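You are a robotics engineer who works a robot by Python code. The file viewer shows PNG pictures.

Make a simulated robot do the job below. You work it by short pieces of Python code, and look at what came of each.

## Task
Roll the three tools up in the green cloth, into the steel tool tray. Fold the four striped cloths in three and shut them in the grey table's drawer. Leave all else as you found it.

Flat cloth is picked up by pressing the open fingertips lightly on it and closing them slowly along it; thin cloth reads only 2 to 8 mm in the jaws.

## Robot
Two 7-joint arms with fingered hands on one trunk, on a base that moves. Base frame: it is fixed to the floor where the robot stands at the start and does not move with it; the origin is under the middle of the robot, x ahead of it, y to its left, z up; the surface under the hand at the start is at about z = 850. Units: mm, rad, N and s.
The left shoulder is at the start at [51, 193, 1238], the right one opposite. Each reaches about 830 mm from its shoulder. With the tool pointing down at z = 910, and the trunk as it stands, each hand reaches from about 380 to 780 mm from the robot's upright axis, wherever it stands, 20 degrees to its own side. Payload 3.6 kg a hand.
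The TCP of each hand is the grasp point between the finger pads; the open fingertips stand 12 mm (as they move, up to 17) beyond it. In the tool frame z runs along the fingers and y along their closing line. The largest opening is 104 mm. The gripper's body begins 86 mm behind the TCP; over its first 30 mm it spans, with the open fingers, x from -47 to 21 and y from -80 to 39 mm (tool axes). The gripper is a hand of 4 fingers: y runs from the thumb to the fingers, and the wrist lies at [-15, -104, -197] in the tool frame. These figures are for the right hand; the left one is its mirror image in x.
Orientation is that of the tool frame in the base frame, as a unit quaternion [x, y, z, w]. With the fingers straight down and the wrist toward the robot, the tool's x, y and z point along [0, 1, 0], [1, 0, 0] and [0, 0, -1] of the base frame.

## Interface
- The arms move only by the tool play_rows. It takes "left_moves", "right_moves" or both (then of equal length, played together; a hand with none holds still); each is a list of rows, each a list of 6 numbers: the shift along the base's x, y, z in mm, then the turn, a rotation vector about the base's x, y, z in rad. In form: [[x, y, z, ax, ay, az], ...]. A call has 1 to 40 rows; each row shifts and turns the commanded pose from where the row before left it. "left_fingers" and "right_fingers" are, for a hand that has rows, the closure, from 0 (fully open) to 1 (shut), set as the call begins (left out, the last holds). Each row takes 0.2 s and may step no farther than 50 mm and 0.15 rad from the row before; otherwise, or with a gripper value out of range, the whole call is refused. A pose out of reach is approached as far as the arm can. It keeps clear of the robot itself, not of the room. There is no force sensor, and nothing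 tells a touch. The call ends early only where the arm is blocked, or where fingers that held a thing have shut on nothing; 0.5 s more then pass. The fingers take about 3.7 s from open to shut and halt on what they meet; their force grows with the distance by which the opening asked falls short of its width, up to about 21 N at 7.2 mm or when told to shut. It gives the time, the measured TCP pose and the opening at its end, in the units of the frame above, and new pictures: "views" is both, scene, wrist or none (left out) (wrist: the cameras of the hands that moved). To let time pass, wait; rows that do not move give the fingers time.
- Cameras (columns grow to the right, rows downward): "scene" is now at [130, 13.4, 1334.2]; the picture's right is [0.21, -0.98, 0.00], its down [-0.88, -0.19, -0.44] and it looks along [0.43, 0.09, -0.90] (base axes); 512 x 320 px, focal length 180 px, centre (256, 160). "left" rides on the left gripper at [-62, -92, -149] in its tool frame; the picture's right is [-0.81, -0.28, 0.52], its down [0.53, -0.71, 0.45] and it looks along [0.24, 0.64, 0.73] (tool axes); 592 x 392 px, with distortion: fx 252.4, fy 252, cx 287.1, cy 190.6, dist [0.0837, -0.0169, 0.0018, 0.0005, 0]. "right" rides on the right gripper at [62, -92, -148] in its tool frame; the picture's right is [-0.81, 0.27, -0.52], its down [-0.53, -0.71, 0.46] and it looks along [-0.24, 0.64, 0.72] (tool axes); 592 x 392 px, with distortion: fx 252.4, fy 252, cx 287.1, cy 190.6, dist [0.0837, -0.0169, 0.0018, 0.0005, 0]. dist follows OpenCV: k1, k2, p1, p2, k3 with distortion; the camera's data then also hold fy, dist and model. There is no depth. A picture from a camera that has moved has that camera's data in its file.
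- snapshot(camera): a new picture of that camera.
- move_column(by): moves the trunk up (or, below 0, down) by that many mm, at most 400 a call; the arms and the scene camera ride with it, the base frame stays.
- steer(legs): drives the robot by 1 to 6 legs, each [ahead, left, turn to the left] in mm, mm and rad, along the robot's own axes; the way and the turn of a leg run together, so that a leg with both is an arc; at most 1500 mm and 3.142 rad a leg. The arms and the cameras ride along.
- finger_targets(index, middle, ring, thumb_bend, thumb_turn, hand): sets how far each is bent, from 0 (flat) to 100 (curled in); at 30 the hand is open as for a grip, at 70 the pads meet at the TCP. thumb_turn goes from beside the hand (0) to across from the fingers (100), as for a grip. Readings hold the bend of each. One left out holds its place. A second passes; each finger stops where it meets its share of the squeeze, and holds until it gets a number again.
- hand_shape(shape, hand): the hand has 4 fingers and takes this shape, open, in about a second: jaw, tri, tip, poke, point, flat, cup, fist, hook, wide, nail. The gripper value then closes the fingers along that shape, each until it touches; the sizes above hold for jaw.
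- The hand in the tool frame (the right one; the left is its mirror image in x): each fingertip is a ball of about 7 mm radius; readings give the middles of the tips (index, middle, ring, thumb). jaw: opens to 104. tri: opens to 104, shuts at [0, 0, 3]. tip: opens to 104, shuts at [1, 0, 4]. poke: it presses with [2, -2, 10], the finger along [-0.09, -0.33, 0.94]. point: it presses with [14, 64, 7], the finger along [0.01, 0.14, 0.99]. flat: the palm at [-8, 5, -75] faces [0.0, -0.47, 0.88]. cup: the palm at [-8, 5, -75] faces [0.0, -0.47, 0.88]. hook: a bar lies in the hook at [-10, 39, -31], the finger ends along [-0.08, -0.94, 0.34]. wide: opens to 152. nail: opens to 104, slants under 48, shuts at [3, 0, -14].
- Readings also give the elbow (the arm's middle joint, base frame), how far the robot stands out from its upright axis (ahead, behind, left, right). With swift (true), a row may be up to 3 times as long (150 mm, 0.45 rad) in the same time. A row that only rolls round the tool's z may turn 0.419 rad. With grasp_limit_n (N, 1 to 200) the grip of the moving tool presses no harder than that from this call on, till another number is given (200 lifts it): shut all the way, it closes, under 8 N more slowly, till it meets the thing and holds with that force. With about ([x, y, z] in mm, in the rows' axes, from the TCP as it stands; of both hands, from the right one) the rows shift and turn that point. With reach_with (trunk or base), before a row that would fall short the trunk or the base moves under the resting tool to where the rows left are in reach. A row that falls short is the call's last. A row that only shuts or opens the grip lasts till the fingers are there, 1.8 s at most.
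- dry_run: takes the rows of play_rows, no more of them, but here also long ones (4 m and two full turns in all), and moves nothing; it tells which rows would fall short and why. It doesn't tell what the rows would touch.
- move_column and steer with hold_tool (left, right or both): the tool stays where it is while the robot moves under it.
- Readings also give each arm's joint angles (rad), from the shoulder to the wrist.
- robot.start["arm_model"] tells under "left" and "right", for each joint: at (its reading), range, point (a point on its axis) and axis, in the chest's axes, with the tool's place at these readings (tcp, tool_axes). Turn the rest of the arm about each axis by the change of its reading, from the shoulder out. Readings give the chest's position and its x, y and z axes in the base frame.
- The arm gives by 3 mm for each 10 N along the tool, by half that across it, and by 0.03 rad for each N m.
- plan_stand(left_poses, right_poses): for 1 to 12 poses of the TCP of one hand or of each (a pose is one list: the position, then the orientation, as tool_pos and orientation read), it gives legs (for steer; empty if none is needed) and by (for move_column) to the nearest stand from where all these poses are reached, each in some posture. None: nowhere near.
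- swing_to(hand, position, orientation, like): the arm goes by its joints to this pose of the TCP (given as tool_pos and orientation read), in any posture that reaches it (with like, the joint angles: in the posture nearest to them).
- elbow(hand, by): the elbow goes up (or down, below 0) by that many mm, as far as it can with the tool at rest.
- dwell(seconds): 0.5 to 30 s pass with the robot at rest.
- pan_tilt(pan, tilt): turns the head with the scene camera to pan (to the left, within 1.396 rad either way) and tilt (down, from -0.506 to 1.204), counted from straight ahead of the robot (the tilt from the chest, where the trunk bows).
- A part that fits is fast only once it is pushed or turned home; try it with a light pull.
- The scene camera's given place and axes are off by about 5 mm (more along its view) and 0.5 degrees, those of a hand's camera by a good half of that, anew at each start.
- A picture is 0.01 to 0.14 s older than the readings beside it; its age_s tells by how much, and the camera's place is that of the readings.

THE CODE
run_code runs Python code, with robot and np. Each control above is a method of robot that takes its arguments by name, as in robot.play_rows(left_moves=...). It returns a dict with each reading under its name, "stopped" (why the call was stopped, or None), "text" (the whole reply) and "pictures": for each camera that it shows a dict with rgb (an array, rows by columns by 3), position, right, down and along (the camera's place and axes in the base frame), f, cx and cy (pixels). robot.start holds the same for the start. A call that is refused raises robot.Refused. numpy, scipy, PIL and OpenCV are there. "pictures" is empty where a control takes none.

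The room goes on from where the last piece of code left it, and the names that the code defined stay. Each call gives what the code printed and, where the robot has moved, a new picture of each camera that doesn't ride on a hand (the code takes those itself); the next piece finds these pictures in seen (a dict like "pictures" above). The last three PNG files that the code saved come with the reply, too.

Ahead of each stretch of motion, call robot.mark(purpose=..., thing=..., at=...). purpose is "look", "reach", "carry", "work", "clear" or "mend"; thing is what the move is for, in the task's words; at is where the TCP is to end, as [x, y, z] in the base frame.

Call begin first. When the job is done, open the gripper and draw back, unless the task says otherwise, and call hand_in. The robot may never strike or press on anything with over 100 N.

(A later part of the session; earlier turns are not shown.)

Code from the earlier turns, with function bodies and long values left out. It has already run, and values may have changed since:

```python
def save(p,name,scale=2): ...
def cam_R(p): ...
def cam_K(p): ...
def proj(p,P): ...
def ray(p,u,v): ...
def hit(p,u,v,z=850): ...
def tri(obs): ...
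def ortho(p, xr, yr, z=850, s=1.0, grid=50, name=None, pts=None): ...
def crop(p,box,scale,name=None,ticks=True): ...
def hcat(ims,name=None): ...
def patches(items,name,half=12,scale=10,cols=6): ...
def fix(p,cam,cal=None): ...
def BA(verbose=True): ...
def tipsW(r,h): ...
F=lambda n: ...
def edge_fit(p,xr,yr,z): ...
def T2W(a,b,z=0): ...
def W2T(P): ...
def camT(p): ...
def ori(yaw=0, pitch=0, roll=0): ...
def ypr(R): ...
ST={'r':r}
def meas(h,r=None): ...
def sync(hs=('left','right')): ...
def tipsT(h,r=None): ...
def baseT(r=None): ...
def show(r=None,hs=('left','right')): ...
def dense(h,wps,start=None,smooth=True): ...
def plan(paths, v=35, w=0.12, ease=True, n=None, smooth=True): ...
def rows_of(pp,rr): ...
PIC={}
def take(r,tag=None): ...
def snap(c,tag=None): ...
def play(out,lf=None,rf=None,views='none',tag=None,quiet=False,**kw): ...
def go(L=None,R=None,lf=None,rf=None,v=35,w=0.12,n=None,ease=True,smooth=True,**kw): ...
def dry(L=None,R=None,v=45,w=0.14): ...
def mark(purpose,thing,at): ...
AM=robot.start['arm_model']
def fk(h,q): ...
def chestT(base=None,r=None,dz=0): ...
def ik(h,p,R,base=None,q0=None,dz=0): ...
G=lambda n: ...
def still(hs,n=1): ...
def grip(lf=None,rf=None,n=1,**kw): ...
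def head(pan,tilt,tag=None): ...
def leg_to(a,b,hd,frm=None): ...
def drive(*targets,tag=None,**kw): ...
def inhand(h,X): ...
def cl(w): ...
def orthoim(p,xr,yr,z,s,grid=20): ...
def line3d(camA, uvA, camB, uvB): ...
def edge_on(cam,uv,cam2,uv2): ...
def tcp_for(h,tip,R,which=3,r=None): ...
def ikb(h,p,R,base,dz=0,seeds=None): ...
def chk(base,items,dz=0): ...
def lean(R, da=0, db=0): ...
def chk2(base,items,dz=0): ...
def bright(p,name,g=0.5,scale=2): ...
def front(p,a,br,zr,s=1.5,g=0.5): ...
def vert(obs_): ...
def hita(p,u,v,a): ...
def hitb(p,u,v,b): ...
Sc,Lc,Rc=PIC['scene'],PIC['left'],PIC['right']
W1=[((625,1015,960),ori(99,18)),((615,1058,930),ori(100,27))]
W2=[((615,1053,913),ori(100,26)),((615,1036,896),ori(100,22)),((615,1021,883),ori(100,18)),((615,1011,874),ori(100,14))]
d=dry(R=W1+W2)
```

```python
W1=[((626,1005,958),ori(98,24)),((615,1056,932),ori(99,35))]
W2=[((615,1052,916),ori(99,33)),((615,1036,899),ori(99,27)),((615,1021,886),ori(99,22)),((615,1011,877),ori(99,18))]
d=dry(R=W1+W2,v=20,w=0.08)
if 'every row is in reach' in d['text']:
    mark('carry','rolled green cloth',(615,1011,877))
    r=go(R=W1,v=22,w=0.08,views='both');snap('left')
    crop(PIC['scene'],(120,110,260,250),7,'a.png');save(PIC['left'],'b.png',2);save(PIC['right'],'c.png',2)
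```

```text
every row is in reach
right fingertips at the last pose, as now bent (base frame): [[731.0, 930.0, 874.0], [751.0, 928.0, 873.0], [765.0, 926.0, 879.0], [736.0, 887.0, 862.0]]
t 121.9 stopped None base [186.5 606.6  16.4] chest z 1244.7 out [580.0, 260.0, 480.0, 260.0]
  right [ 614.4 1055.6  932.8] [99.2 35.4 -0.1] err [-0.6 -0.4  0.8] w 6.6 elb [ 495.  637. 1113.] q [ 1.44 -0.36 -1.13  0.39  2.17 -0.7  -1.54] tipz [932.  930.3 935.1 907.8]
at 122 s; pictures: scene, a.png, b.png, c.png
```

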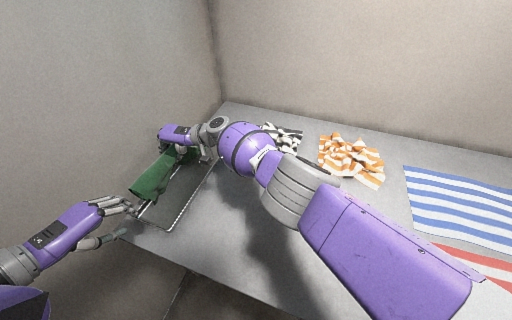

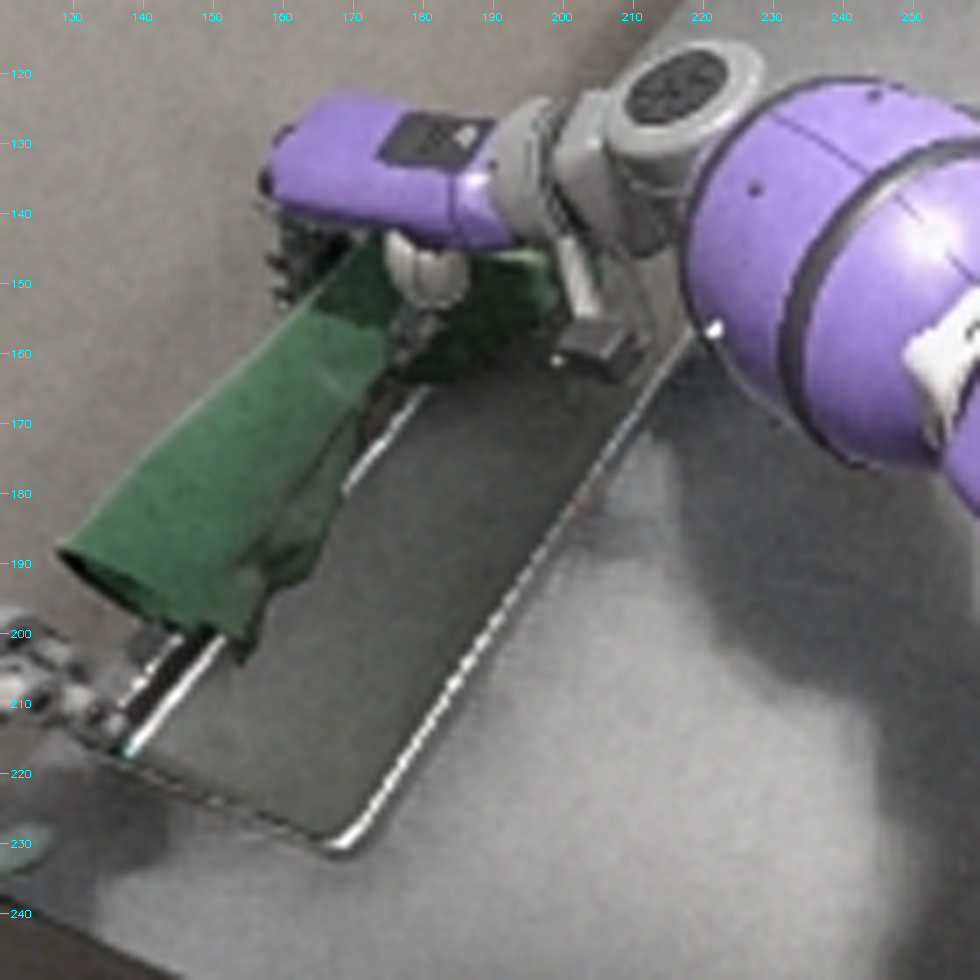

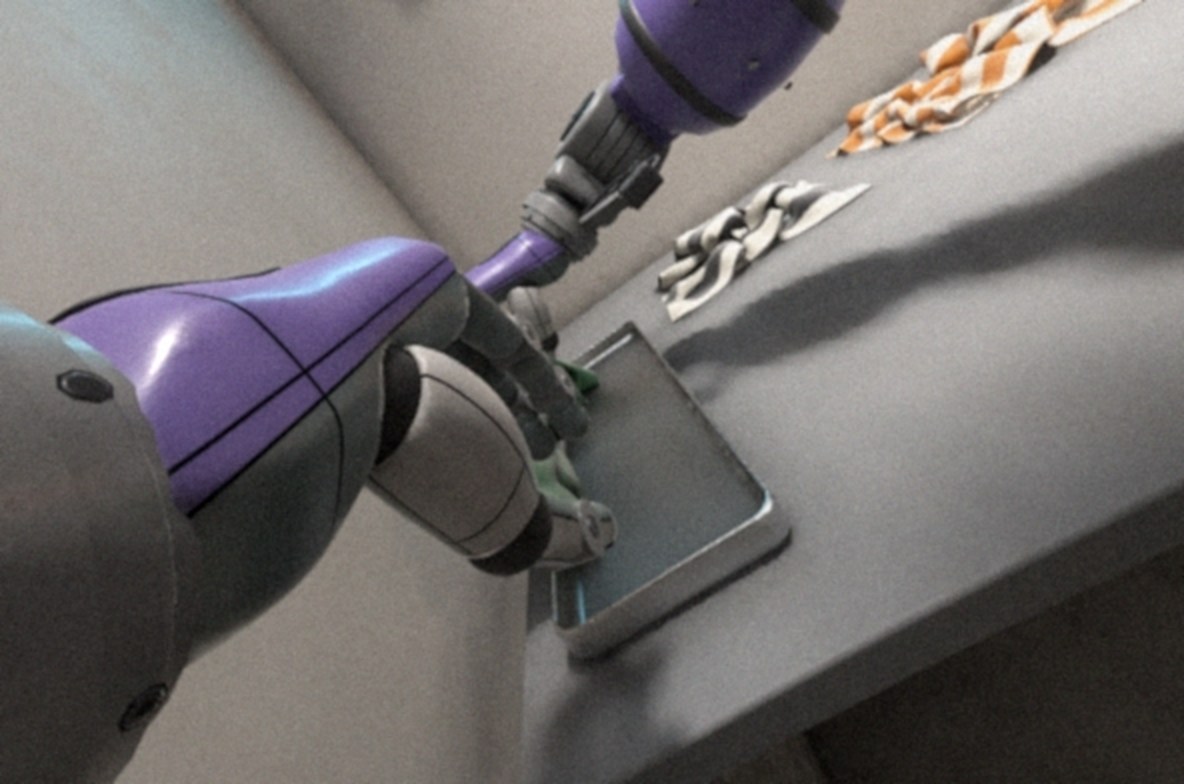

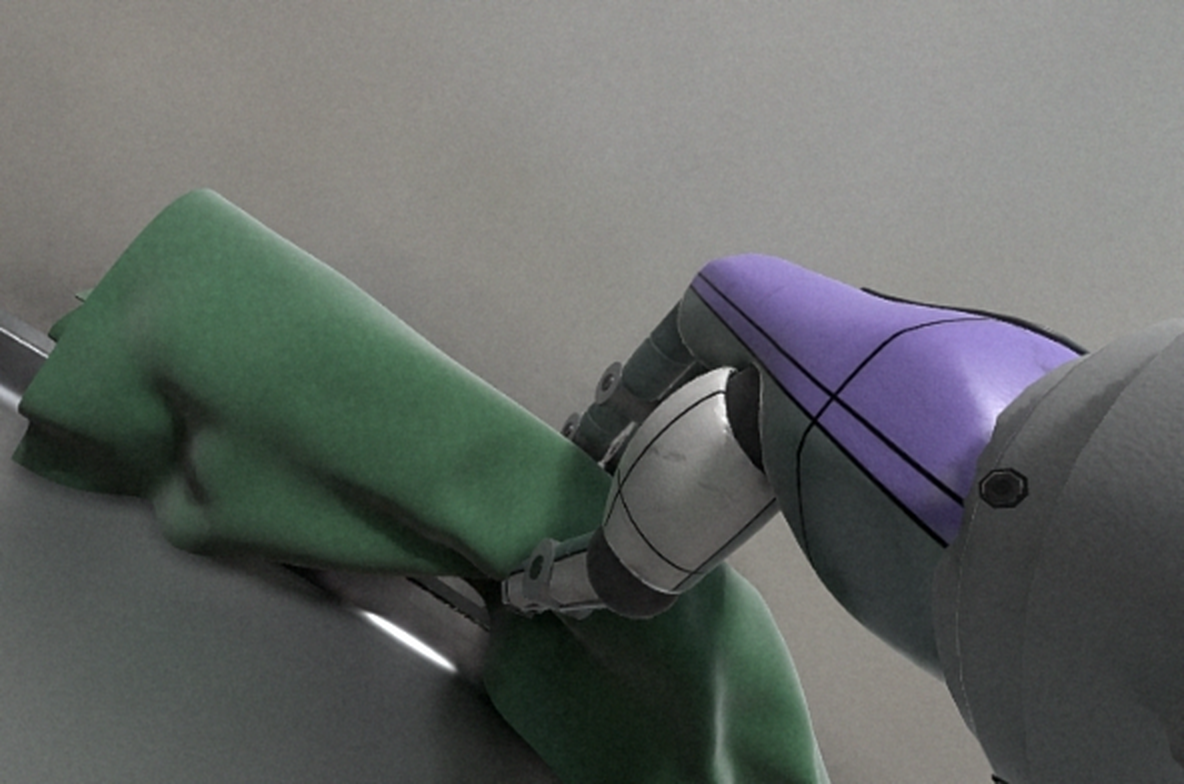

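```python
r=go(R=W2,v=9,w=0.05,views='both');snap('left')
print(tipsT('right'))
crop(PIC['scene'],(120,110,260,250),7,'a.png');save(PIC['left'],'b.png',2);save(PIC['right'],'c.png',2)
```

```text
t 124.5 stopped None base [186.5 606.6  16.4] chest z 1244.4 out [570.0, 260.0, 480.0, 260.0]
  right [ 614.6 1011.   879.1] [99.1 18.1 -0. ] err [-0.4  0.   2.1] w 6.6 elb [ 517.  614. 1116.] q [ 1.51 -0.25 -1.5   0.58  2.05 -0.63 -1.11] tipz [876.1 875.5 880.9 864.3]
[[ 606.512 1016.473  876.112]
 [ 627.024 1016.124  875.486]
 [ 640.827 1017.177  880.911]
 [ 616.501  974.248  864.305]]
at 125 s; pictures: scene, a.png, b.png, c.png
```

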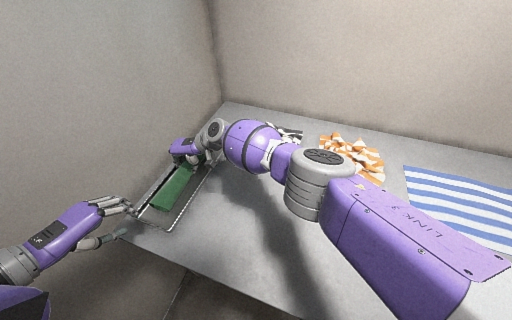

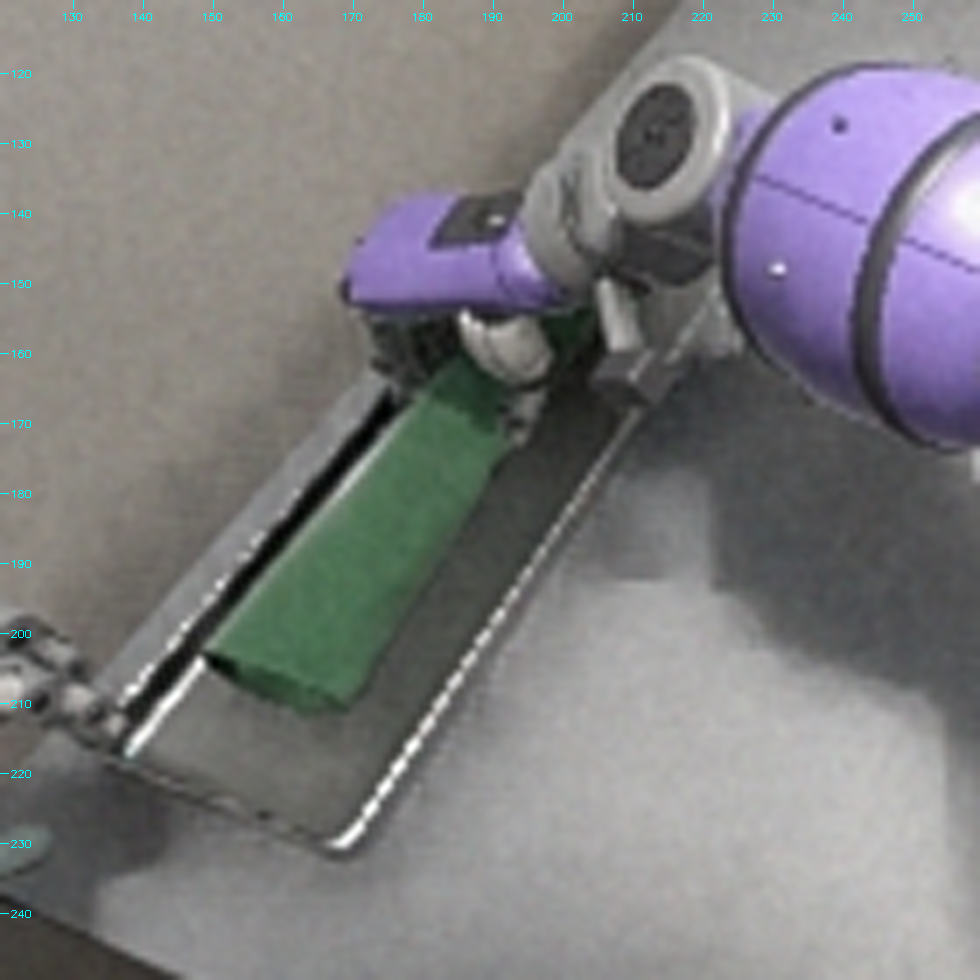

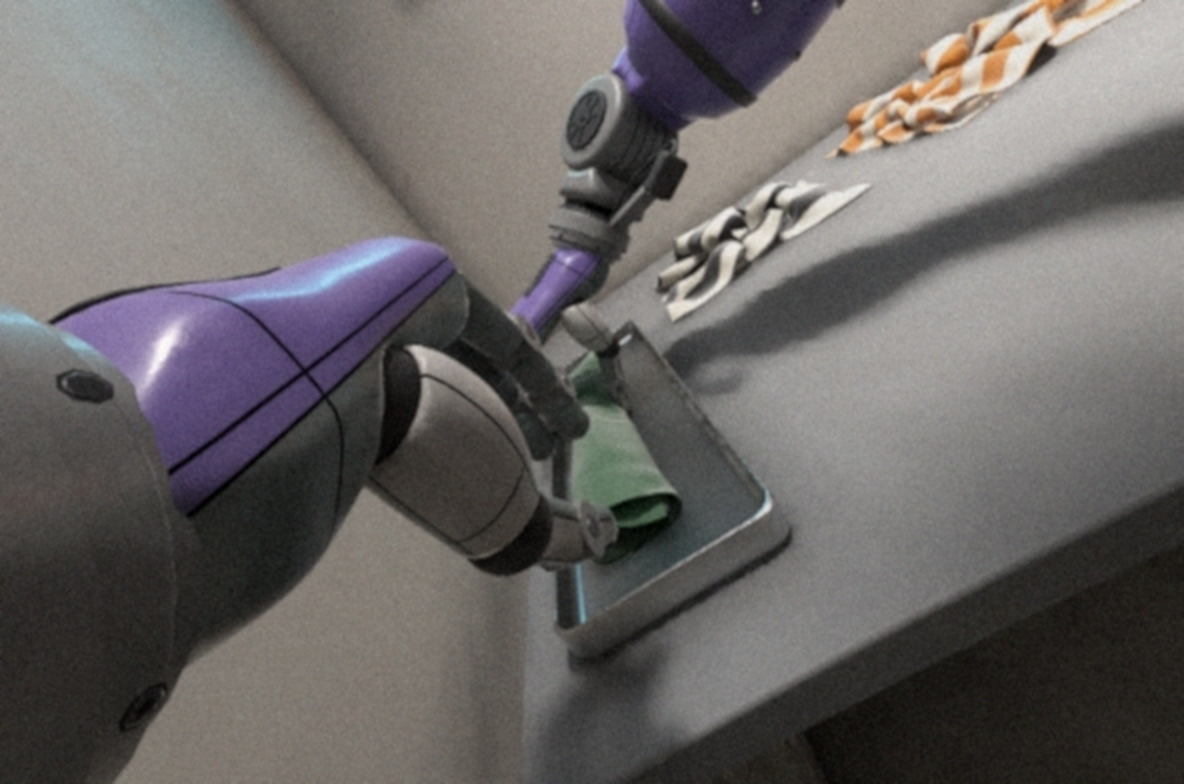

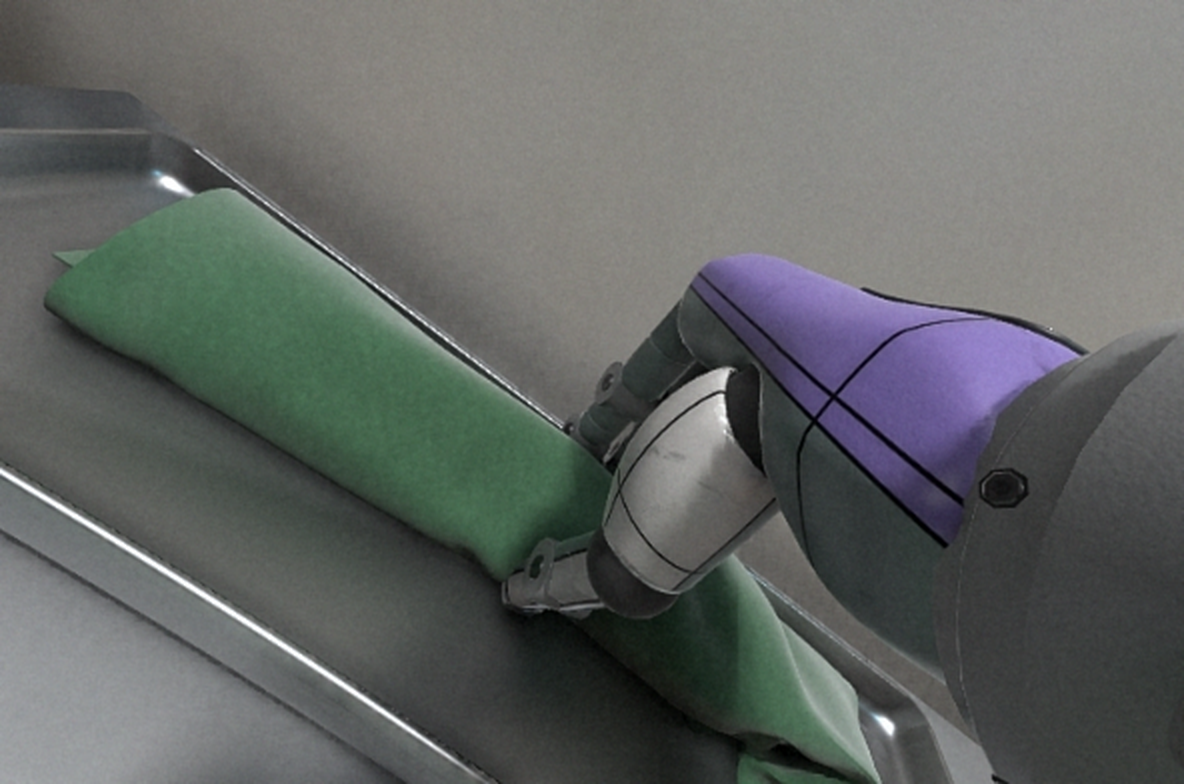

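```python
mark('clear','rolled green cloth',(620,960,950))
r=go(R=[((615,1008,880),None),((615,999,881),None)],rf=cl(60),n=7,ease=False,quiet=True)
print(r['right_fingertips'])
r=go(R=[((616,997,915),None),((625,930,955),ori(88,14))],v=25,views='both',tag='tr');snap('left','tr')
crop(PIC['scene'],(120,110,260,250),7,'a.png');save(PIC['left'],'b.png',2);save(PIC['right'],'c.png',2)
```

```text
[[5.4, 36.9, 4.3], [-11.4, 36.9, 3.4], [-28.5, 38.1, -0.5], [0.1, -37.6, 2.6]]
t 128.1 stopped None base [186.5 606.6  16.4] chest z 1244.0 out [560.0, 260.0, 480.0, 280.0]
  right [624.3 929.  955.1] [88.  14.2  0. ] err [-0.7 -1.   0.1] w 61.4 elb [ 594.  511. 1223.] q [ 1.93  0.13 -1.94  1.38  1.65 -0.31 -0.02] tipz [960.  960.8 964.9 943.4]
at 128 s; pictures: scene, a.png, b.png, c.png
```

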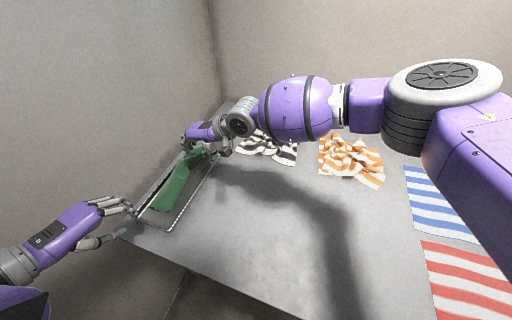

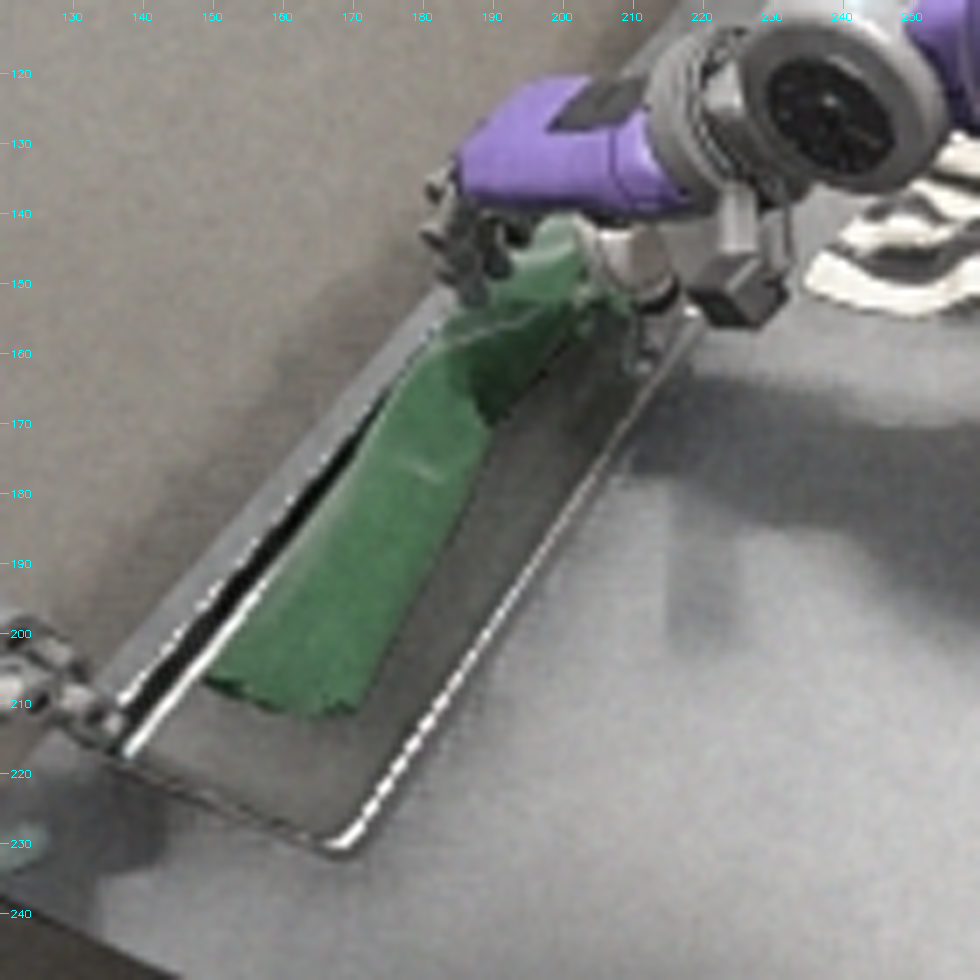

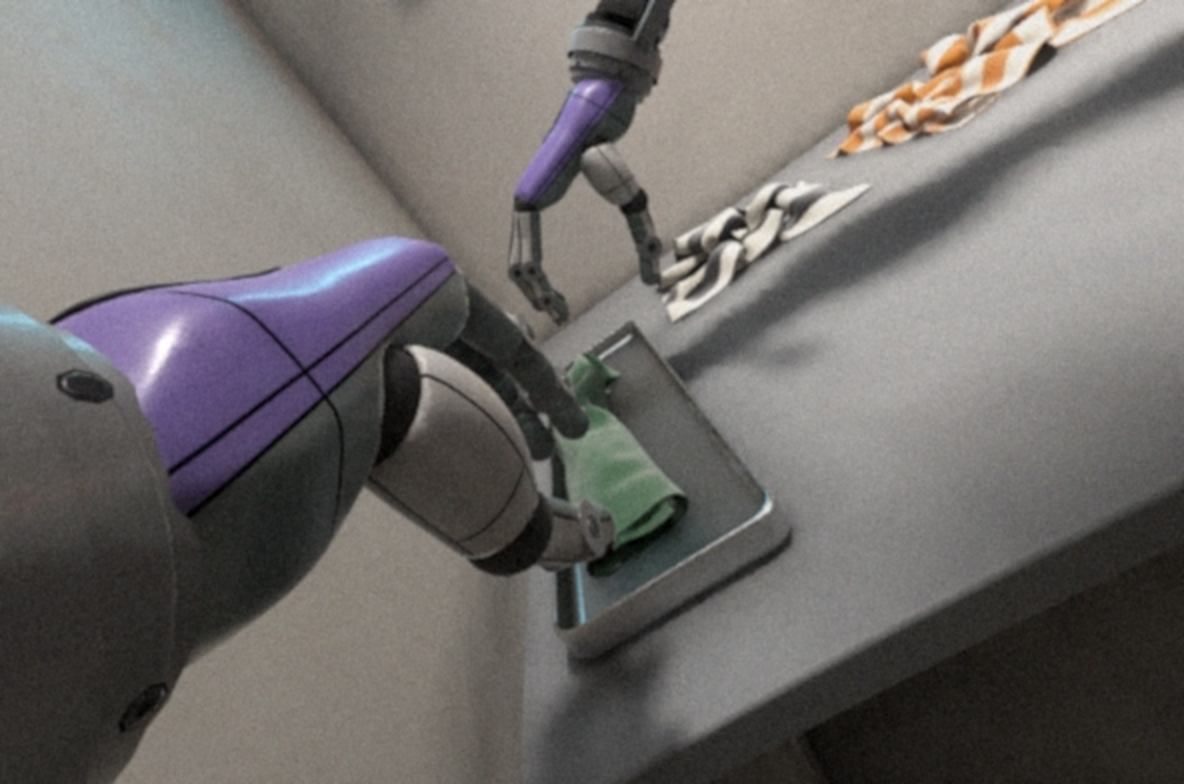

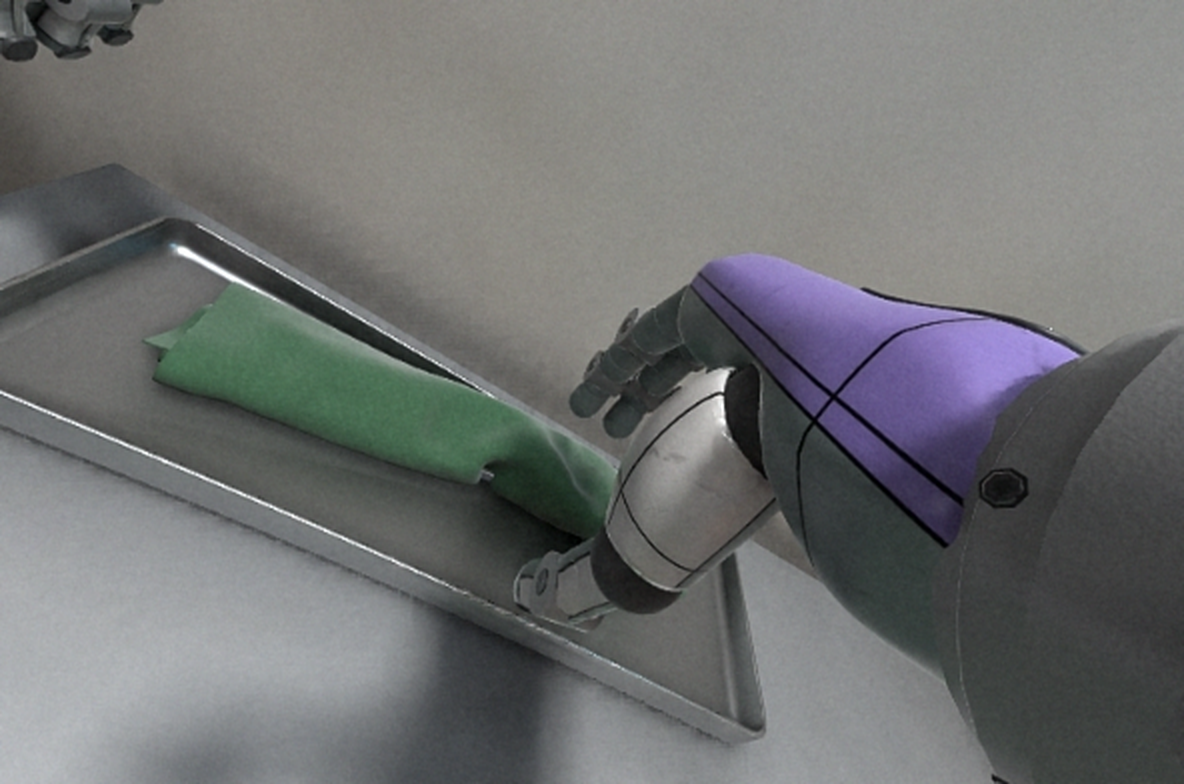

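```python
crop(PIC['right'],(200,180,320,280),10,'a.png')
ortho(PIC['right'],(400,840),(880,1100),865,2.4,grid=20,name='b.png')
crop(PIC['left'],(260,160,360,300),7,'c.png')
```

```text
at 128 s; pictures: a.png, b.png, c.png
```

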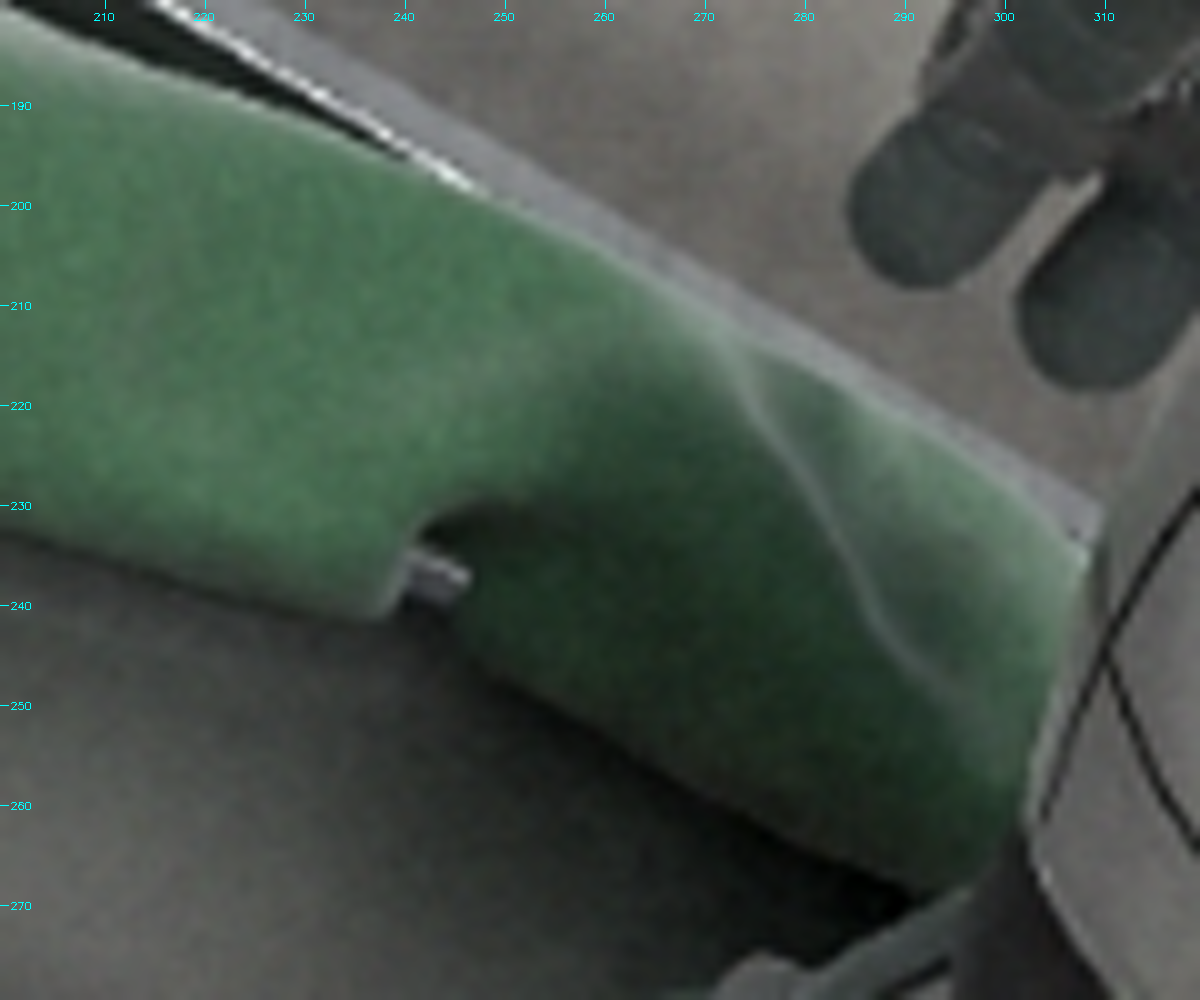

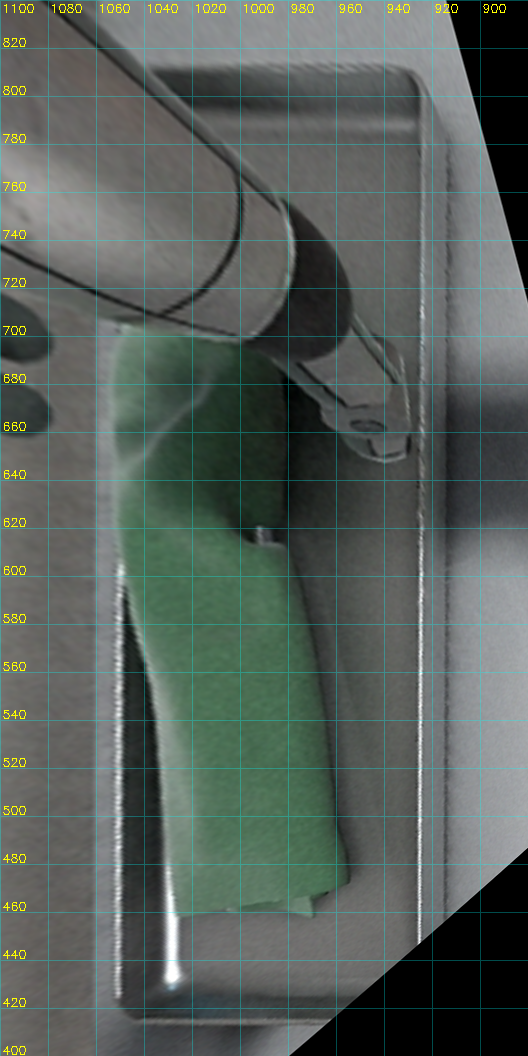

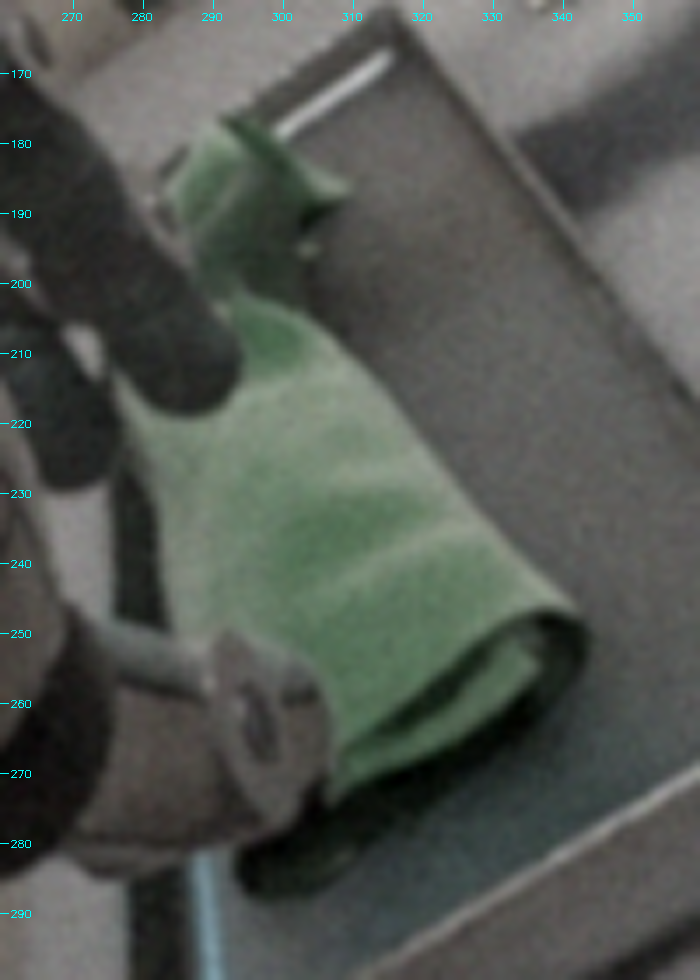

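```python
def virt(h,p,R):
    c=PIC[h];p0,R0_=meas(h)
    q=dict(c);D=R*R0_.inv()
    q['position']=D.apply(c['position']-p0)+np.array(p)
    for k in('right','down','along'): q[k]=D.apply(c[k])
    return q
snap('left')
c=virt('left',(455.3,848.3,889.8),ori(-88.9,4.8,76.1))
for uv in [(327,46),(321,2),(308,2)]: print(uv,hitb(c,*uv,458).round(0))
print(proj(c,[(a,458,720) for a in (372,500,600,700,800,900)]).round(0))
# capsule model of the arms
def caps(h,q,base,dz=0):
    c,A=chestT(base,dz=dz);t,R,pts=fk(h,q);pts=(A@pts.T).T+c;t=A@t+c;R=A@R
    m=1 if h=='right' else -1
    W=lambda x,y,z:t+R@np.array([m*x,y,z])
    e,w=pts[3],pts[5];d=(w-e)/np.linalg.norm(w-e)
    ax=np.array(AM[h]['axis'][5])
    return dict(upper=(pts[1],e,52),fore=(e,w-d*100,45),bulb=(w-d*135,w-d*95,62),wrist=(w,pts[6],52),
                palm=(W(-13,-55,-135),W(-13,10,-75),38),fing=(W(-10,25,-60),W(0,0,-8),20),thumb=(W(0,-50,-85),W(0,-15,-8),16),cam=(W(62,-92,-148),W(62,-100,-155),22))
def segd(a,b,c,d):
    s=np.linspace(0,1,9)[:,None];P=a+(b-a)*s;u=d-c;t=np.clip((P-c)@u/(u@u+1e-9),0,1)[:,None]
    return np.linalg.norm(P-(c+u*t),axis=1).min()
def clear(qL,qR,base,dz=0):
    A,B=caps('left',qL,base,dz),caps('right',qR,base,dz)
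    hh=min((segd(*A[i][:2],*B[j][:2])-A[i][2]-B[j][2],i,j) for i in A for j in B)
    c,Ax=chestT(base,dz=dz)
    tor=(c+Ax@[10,0,-20],c+Ax@[10,0,-260],125)
    bo=min((segd(*X[i][:2],*tor[:2])-X[i][2]-tor[2],n+i) for n,X in(('L',A),('R',B)) for i in X if i!='upper')
    zz=min((min(X[i][0][2],X[i][1][2])-X[i][2]-850,n+i) for n,X in(('L',A),('R',B)) for i in X if i not in('fing','thumb'))
    wl=max(max(A[i][0][1],A[i][1][1])+A[i][2] for i in A)
    return 'hands %.0f %s/%s'%hh,'body %.0f %s'%bo,'table %.0f %s'%zz,'maxb %.0f'%wl
def trace(base,LR,dz=0,q0=None,verbose=True):
    q={'left':np.array([0.8,0.35,-0.55,1.6,0.5,-1.3,0.3]),'right':np.array([0.8,0.35,-0.55,1.6,0.5,-1.3,0.3])} if q0 is None else dict(q0)
    ref={h:np.array([0.85,0.35,-0.65,1.6,0.5,-1.3,0.3]) for h in q};worst=0
    for Lp,Rp in LR:
        o=[]
        for h,(p,R) in(('left',Lp),('right',Rp)):
            qq,e,pts=ik(h,p,R,base,0.6*q[h]+0.4*ref[h],dz);q[h]=qq;o.append('%s e%.0f q%s'%(h[0],e,qq.round(1)));worst=max(worst,e)
        if verbose: print(' ',*o,*clear(q['left'],q['right'],base,dz))
    return worst
print(clear(ST['r']['left_joint angles'],ST['r']['right_joint angles'],tuple(baseT())))
def foldposes(a0,a1,bE,bT,far,pre,post,yw=20):
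    sg=np.sign(bT-bE);out=[]
    for b,z,ln in [(bE,862,-pre),((bE+bT)/2,960,(post-pre)/2),(bT,875,post)]:
        P={}
        for h in('left','right'):
            a=a1-52 if h==far else a0+52
            P[h]=((a,b,z),lean(ori(-yw if h=='left' else yw),0,sg*ln))
        out.append((P['left'],P['right']))
    return out
for base in [(-20,97,0),(0,97,10)]:
  for far in('right','left'):
    print(base,'left edge, far',far);trace(base,foldposes(385,640,286,40,far,20,50))
    print(base,'right edge, far',far);trace(base,foldposes(385,640,-93,150,far,20,50))
```

```text
(327, 46) [538. 458. 749.]
(321, 2) [470. 458. 747.]
(308, 2) [462. 458. 767.]
[[327. -99.]
 [340.  15.]
 [346.  71.]
 [351. 111.]
 [355. 142.]
 [358. 166.]]
('hands 202 fing/fing', 'body 191 Lcam', 'table 136 Lpalm', 'maxb 1064')
(-20, 97, 0) left edge, far right
  l e0 q[ 0.4  0.6 -0.1  1.9  1.  -1.   0. ] r e34 q[ 1.6 -0.4 -1.6  0.6  0.6 -1.   0.8] hands -3 palm/cam body 124 Rfore table 41 Lpalm maxb 524
  l e0 q[ 1.   0.3 -0.7  2.1  0.2 -1.9  0.4] r e0 q[ 1.3  0.2 -0.9  1.4  0.7 -1.1  0.6] hands 13 palm/cam body 149 Lbulb table 94 Lupper maxb 412
  l e0 q[ 1.1 -0.2 -1.3  1.2 -0.2 -2.   0.4] r e0 q[ 0.9  0.2 -0.2  1.1  1.4 -0.9 -0.4] hands -18 wrist/bulb body 129 Lfore table 28 Rpalm maxb 342
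(-20, 97, 0) right edge, far right
  l e0 q[ 1.1 -0.4 -1.1  1.1 -0.1 -1.6  0.7] r e0 q[ 0.9  0.4 -0.3  1.3  1.  -1.1 -0.2] hands -23 cam/bulb body 100 Lfore table 41 Rpalm maxb 342
  l e0 q[ 0.8  0.1 -0.7  2.   0.3 -1.5  0.6] r e0 q[ 1.3  0.2 -0.7  1.5  0.3 -1.6  0.2] hands 13 palm/cam body 135 Lbulb table 67 Lupper maxb 361
  l e0 q[ 0.4  0.2 -0.1  1.8  1.2 -1.  -0.1] r e18 q[ 1.5 -0.4 -1.6  0.5  0.4 -1.4  0.5] hands -4 palm/cam body 123 Rfore table 28 Lpalm maxb 410
(-20, 97, 0) left edge, far left
  l e0 q[ 0.9  0.4 -0.3  1.3  1.  -1.1 -0.2] r e0 q[ 1.1 -0.4 -1.1  1.1 -0.1 -1.6  0.7] hands -22 bulb/cam body 99 Rfore table 41 Lpalm maxb 469
  l e0 q[ 1.3  0.2 -0.7  1.5  0.3 -1.6  0.2] r e0 q[ 0.8  0.1 -0.7  2.   0.3 -1.5  0.6] hands 13 cam/palm body 135 Rbulb table 67 Rupper maxb 380
  l e20 q[ 1.5 -0.4 -1.6  0.5  0.4 -1.4  0.5] r e0 q[ 0.4  0.2 -0.   1.8  1.2 -1.  -0.2] hands -5 cam/palm body 123 Lfore table 28 Rpalm maxb 342
(-20, 97, 0) right edge, far left
  l e34 q[ 1.6 -0.4 -1.6  0.6  0.6 -1.   0.8] r e0 q[ 0.4  0.6 -0.1  1.9  1.  -1.   0. ] hands -3 cam/palm body 123 Lfore table 41 Rpalm maxb 342
  l e0 q[ 1.3  0.2 -0.9  1.4  0.7 -1.1  0.6] r e0 q[ 1.   0.3 -0.7  2.1  0.2 -1.9  0.4] hands 13 cam/palm body 149 Rbulb table 94 Rupper maxb 382
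  l e0 q[ 0.9  0.2 -0.2  1.1  1.4 -0.9 -0.3] r e0 q[ 1.1 -0.2 -1.3  1.3 -0.2 -2.   0.4] hands -16 bulb/wrist body 131 Rfore table 28 Lpalm maxb 403
(0, 97, 10) left edge, far right
  l e0 q[ 0.6  0.6 -0.3  1.9  0.9 -1.1  0. ] r e0 q[ 1.4 -0.4 -0.9  0.6  0.  -1.2  0.6] hands 13 palm/cam body 131 Rfore table 41 Lpalm maxb 518
  l e0 q[ 1.   0.2 -0.9  2.1  0.2 -1.9  0.4] r e0 q[ 1.   0.2 -0.5  1.7  0.5 -1.3  0.5] hands 13 palm/cam body 127 Lbulb table 99 Lupper maxb 412
  l e0 q[ 1.1 -0.4 -1.4  1.2 -0.1 -1.9  0.4] r e0 q[ 0.6  0.3  0.1  1.4  1.3 -1.  -0.3] hands -22 cam/bulb body 100 Lfore table 28 Rpalm maxb 348
(0, 97, 10) right edge, far right
  l e19 q[ 1.3 -0.4 -1.6  1.2  0.4 -1.5  1. ] r e0 q[ 0.6  0.6 -0.1  1.5  1.  -1.  -0.1] hands 6 cam/bulb body 114 Lfore table 41 Rpalm maxb 348
  l e0 q[ 1.1  0.2 -1.   2.   0.4 -1.4  0.8] r e0 q[ 1.1  0.4 -0.6  1.7  0.3 -1.7  0.3] hands 13 palm/cam body 127 Lbulb table 104 Lupper maxb 406
  l e0 q[ 0.5  0.3 -0.4  1.8  1.2 -0.8 -0.1] r e0 q[ 1.3 -0.2 -1.1  0.8 -0.1 -1.6  0.4] hands 13 palm/cam body 158 Rfore table 28 Lpalm maxb 446
(0, 97, 10) left edge, far left
  l e0 q[ 1.   0.3 -0.4  1.2  1.  -1.1 -0.3] r e0 q[ 1.  -0.2 -1.   1.4 -0.1 -1.7  0.7] hands -25 bulb/cam body 123 Rfore table 41 Lpalm maxb 464
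  l e0 q[ 1.3  0.  -0.8  1.4  0.3 -1.5  0.2] r e0 q[ 0.7  0.2 -0.6  2.2  0.3 -1.6  0.7] hands 13 cam/palm body 131 Rbulb table 54 Rupper maxb 374
  l e43 q[ 1.5 -0.4 -1.6  0.8  0.3 -1.4  0.5] r e0 q[ 0.2  0.2  0.2  2.   1.2 -1.  -0.2] hands -17 cam/palm body 105 Rfore table 28 Rpalm maxb 348
(0, 97, 10) right edge, far left
  l e61 q[ 1.5 -0.4 -1.6  0.8  0.5 -1.   0.8] r e0 q[ 0.1  0.5  0.3  2.1  1.  -1.1 -0.1] hands 7 cam/palm body 122 Lfore table 41 Rpalm maxb 348
  l e0 q[ 1.4  0.  -1.   1.3  0.7 -1.1  0.6] r e0 q[ 0.8  0.5 -0.6  2.3  0.2 -2.   0.5] hands 13 cam/palm body 147 Rwrist table 91 Rupper maxb 371
  l e0 q[ 1.   0.1 -0.3  1.   1.3 -0.9 -0.4] r e0 q[ 0.8 -0.2 -0.9  1.5 -0.6 -2.   0.2] hands -22 bulb/wrist body 102 Rfore table 28 Lpalm maxb 399
at 128 s; pictures: none, as the robot has not moved
```

```python
Lw=[((500,935,960),ori(-5,20)),((700,892,945),ori(0,4)),((760,885,925),ori(0,0))]
Rw=[((670,800,965),ori(55,8)),((745,695,945),ori(10,0)),((770,680,925),ori(0,0))]
d=dry(L=Lw,R=Rw)
if 'every row is in reach' in d['text']:
    mark('reach','black striped cloth',(765,782,925))
    r=go(L=Lw,R=Rw,lf=cl(48),rf=cl(48),v=40,w=0.13,views='both',tag='k0')
    save(PIC['right'],'a.png',2);save(PIC['left'],'b.png',2)
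    hcat([orthoim(PIC['left'],(720,1020),(630,950),853,2.4),orthoim(PIC['right'],(720,1020),(630,950),853,2.4)],'c.png')
```

```text
every row is in reach
left fingertips at the last pose, as now bent (base frame): [[886.0, 772.0, 921.0], [888.0, 788.0, 921.0], [891.0, 804.0, 925.0], [844.0, 783.0, 922.0]]
right fingertips at the last pose, as now bent (base frame): [[887.0, 577.0, 921.0], [885.0, 560.0, 921.0], [884.0, 543.0, 925.0], [812.0, 580.0, 922.0]]
t 131.6 stopped None base [186.5 606.6  16.4] chest z 1243.3 out [700.0, 260.0, 330.0, 390.0]
  left [759.6 884.3 925.5] [-0.2 -0.1  0.2] err [-0.4 -0.7  0.5] w 47.9 elb [ 383.  936. 1034.] q [ 1.14  0.27 -0.51  1.4   0.46 -1.34  0.18] tipz [920.9 921.4 925.7 922.9]
  right [769.4 680.2 925.6] [ 0.1 -0.1  0.1] err [-0.6  0.2  0.6] w 48.5 elb [ 598.  394. 1199.] q [ 1.84  0.51 -1.78  1.63  0.79 -1.28  1.61] tipz [921.1 921.8 925.9 921.5]
at 132 s; pictures: scene, a.png, b.png, c.png
```

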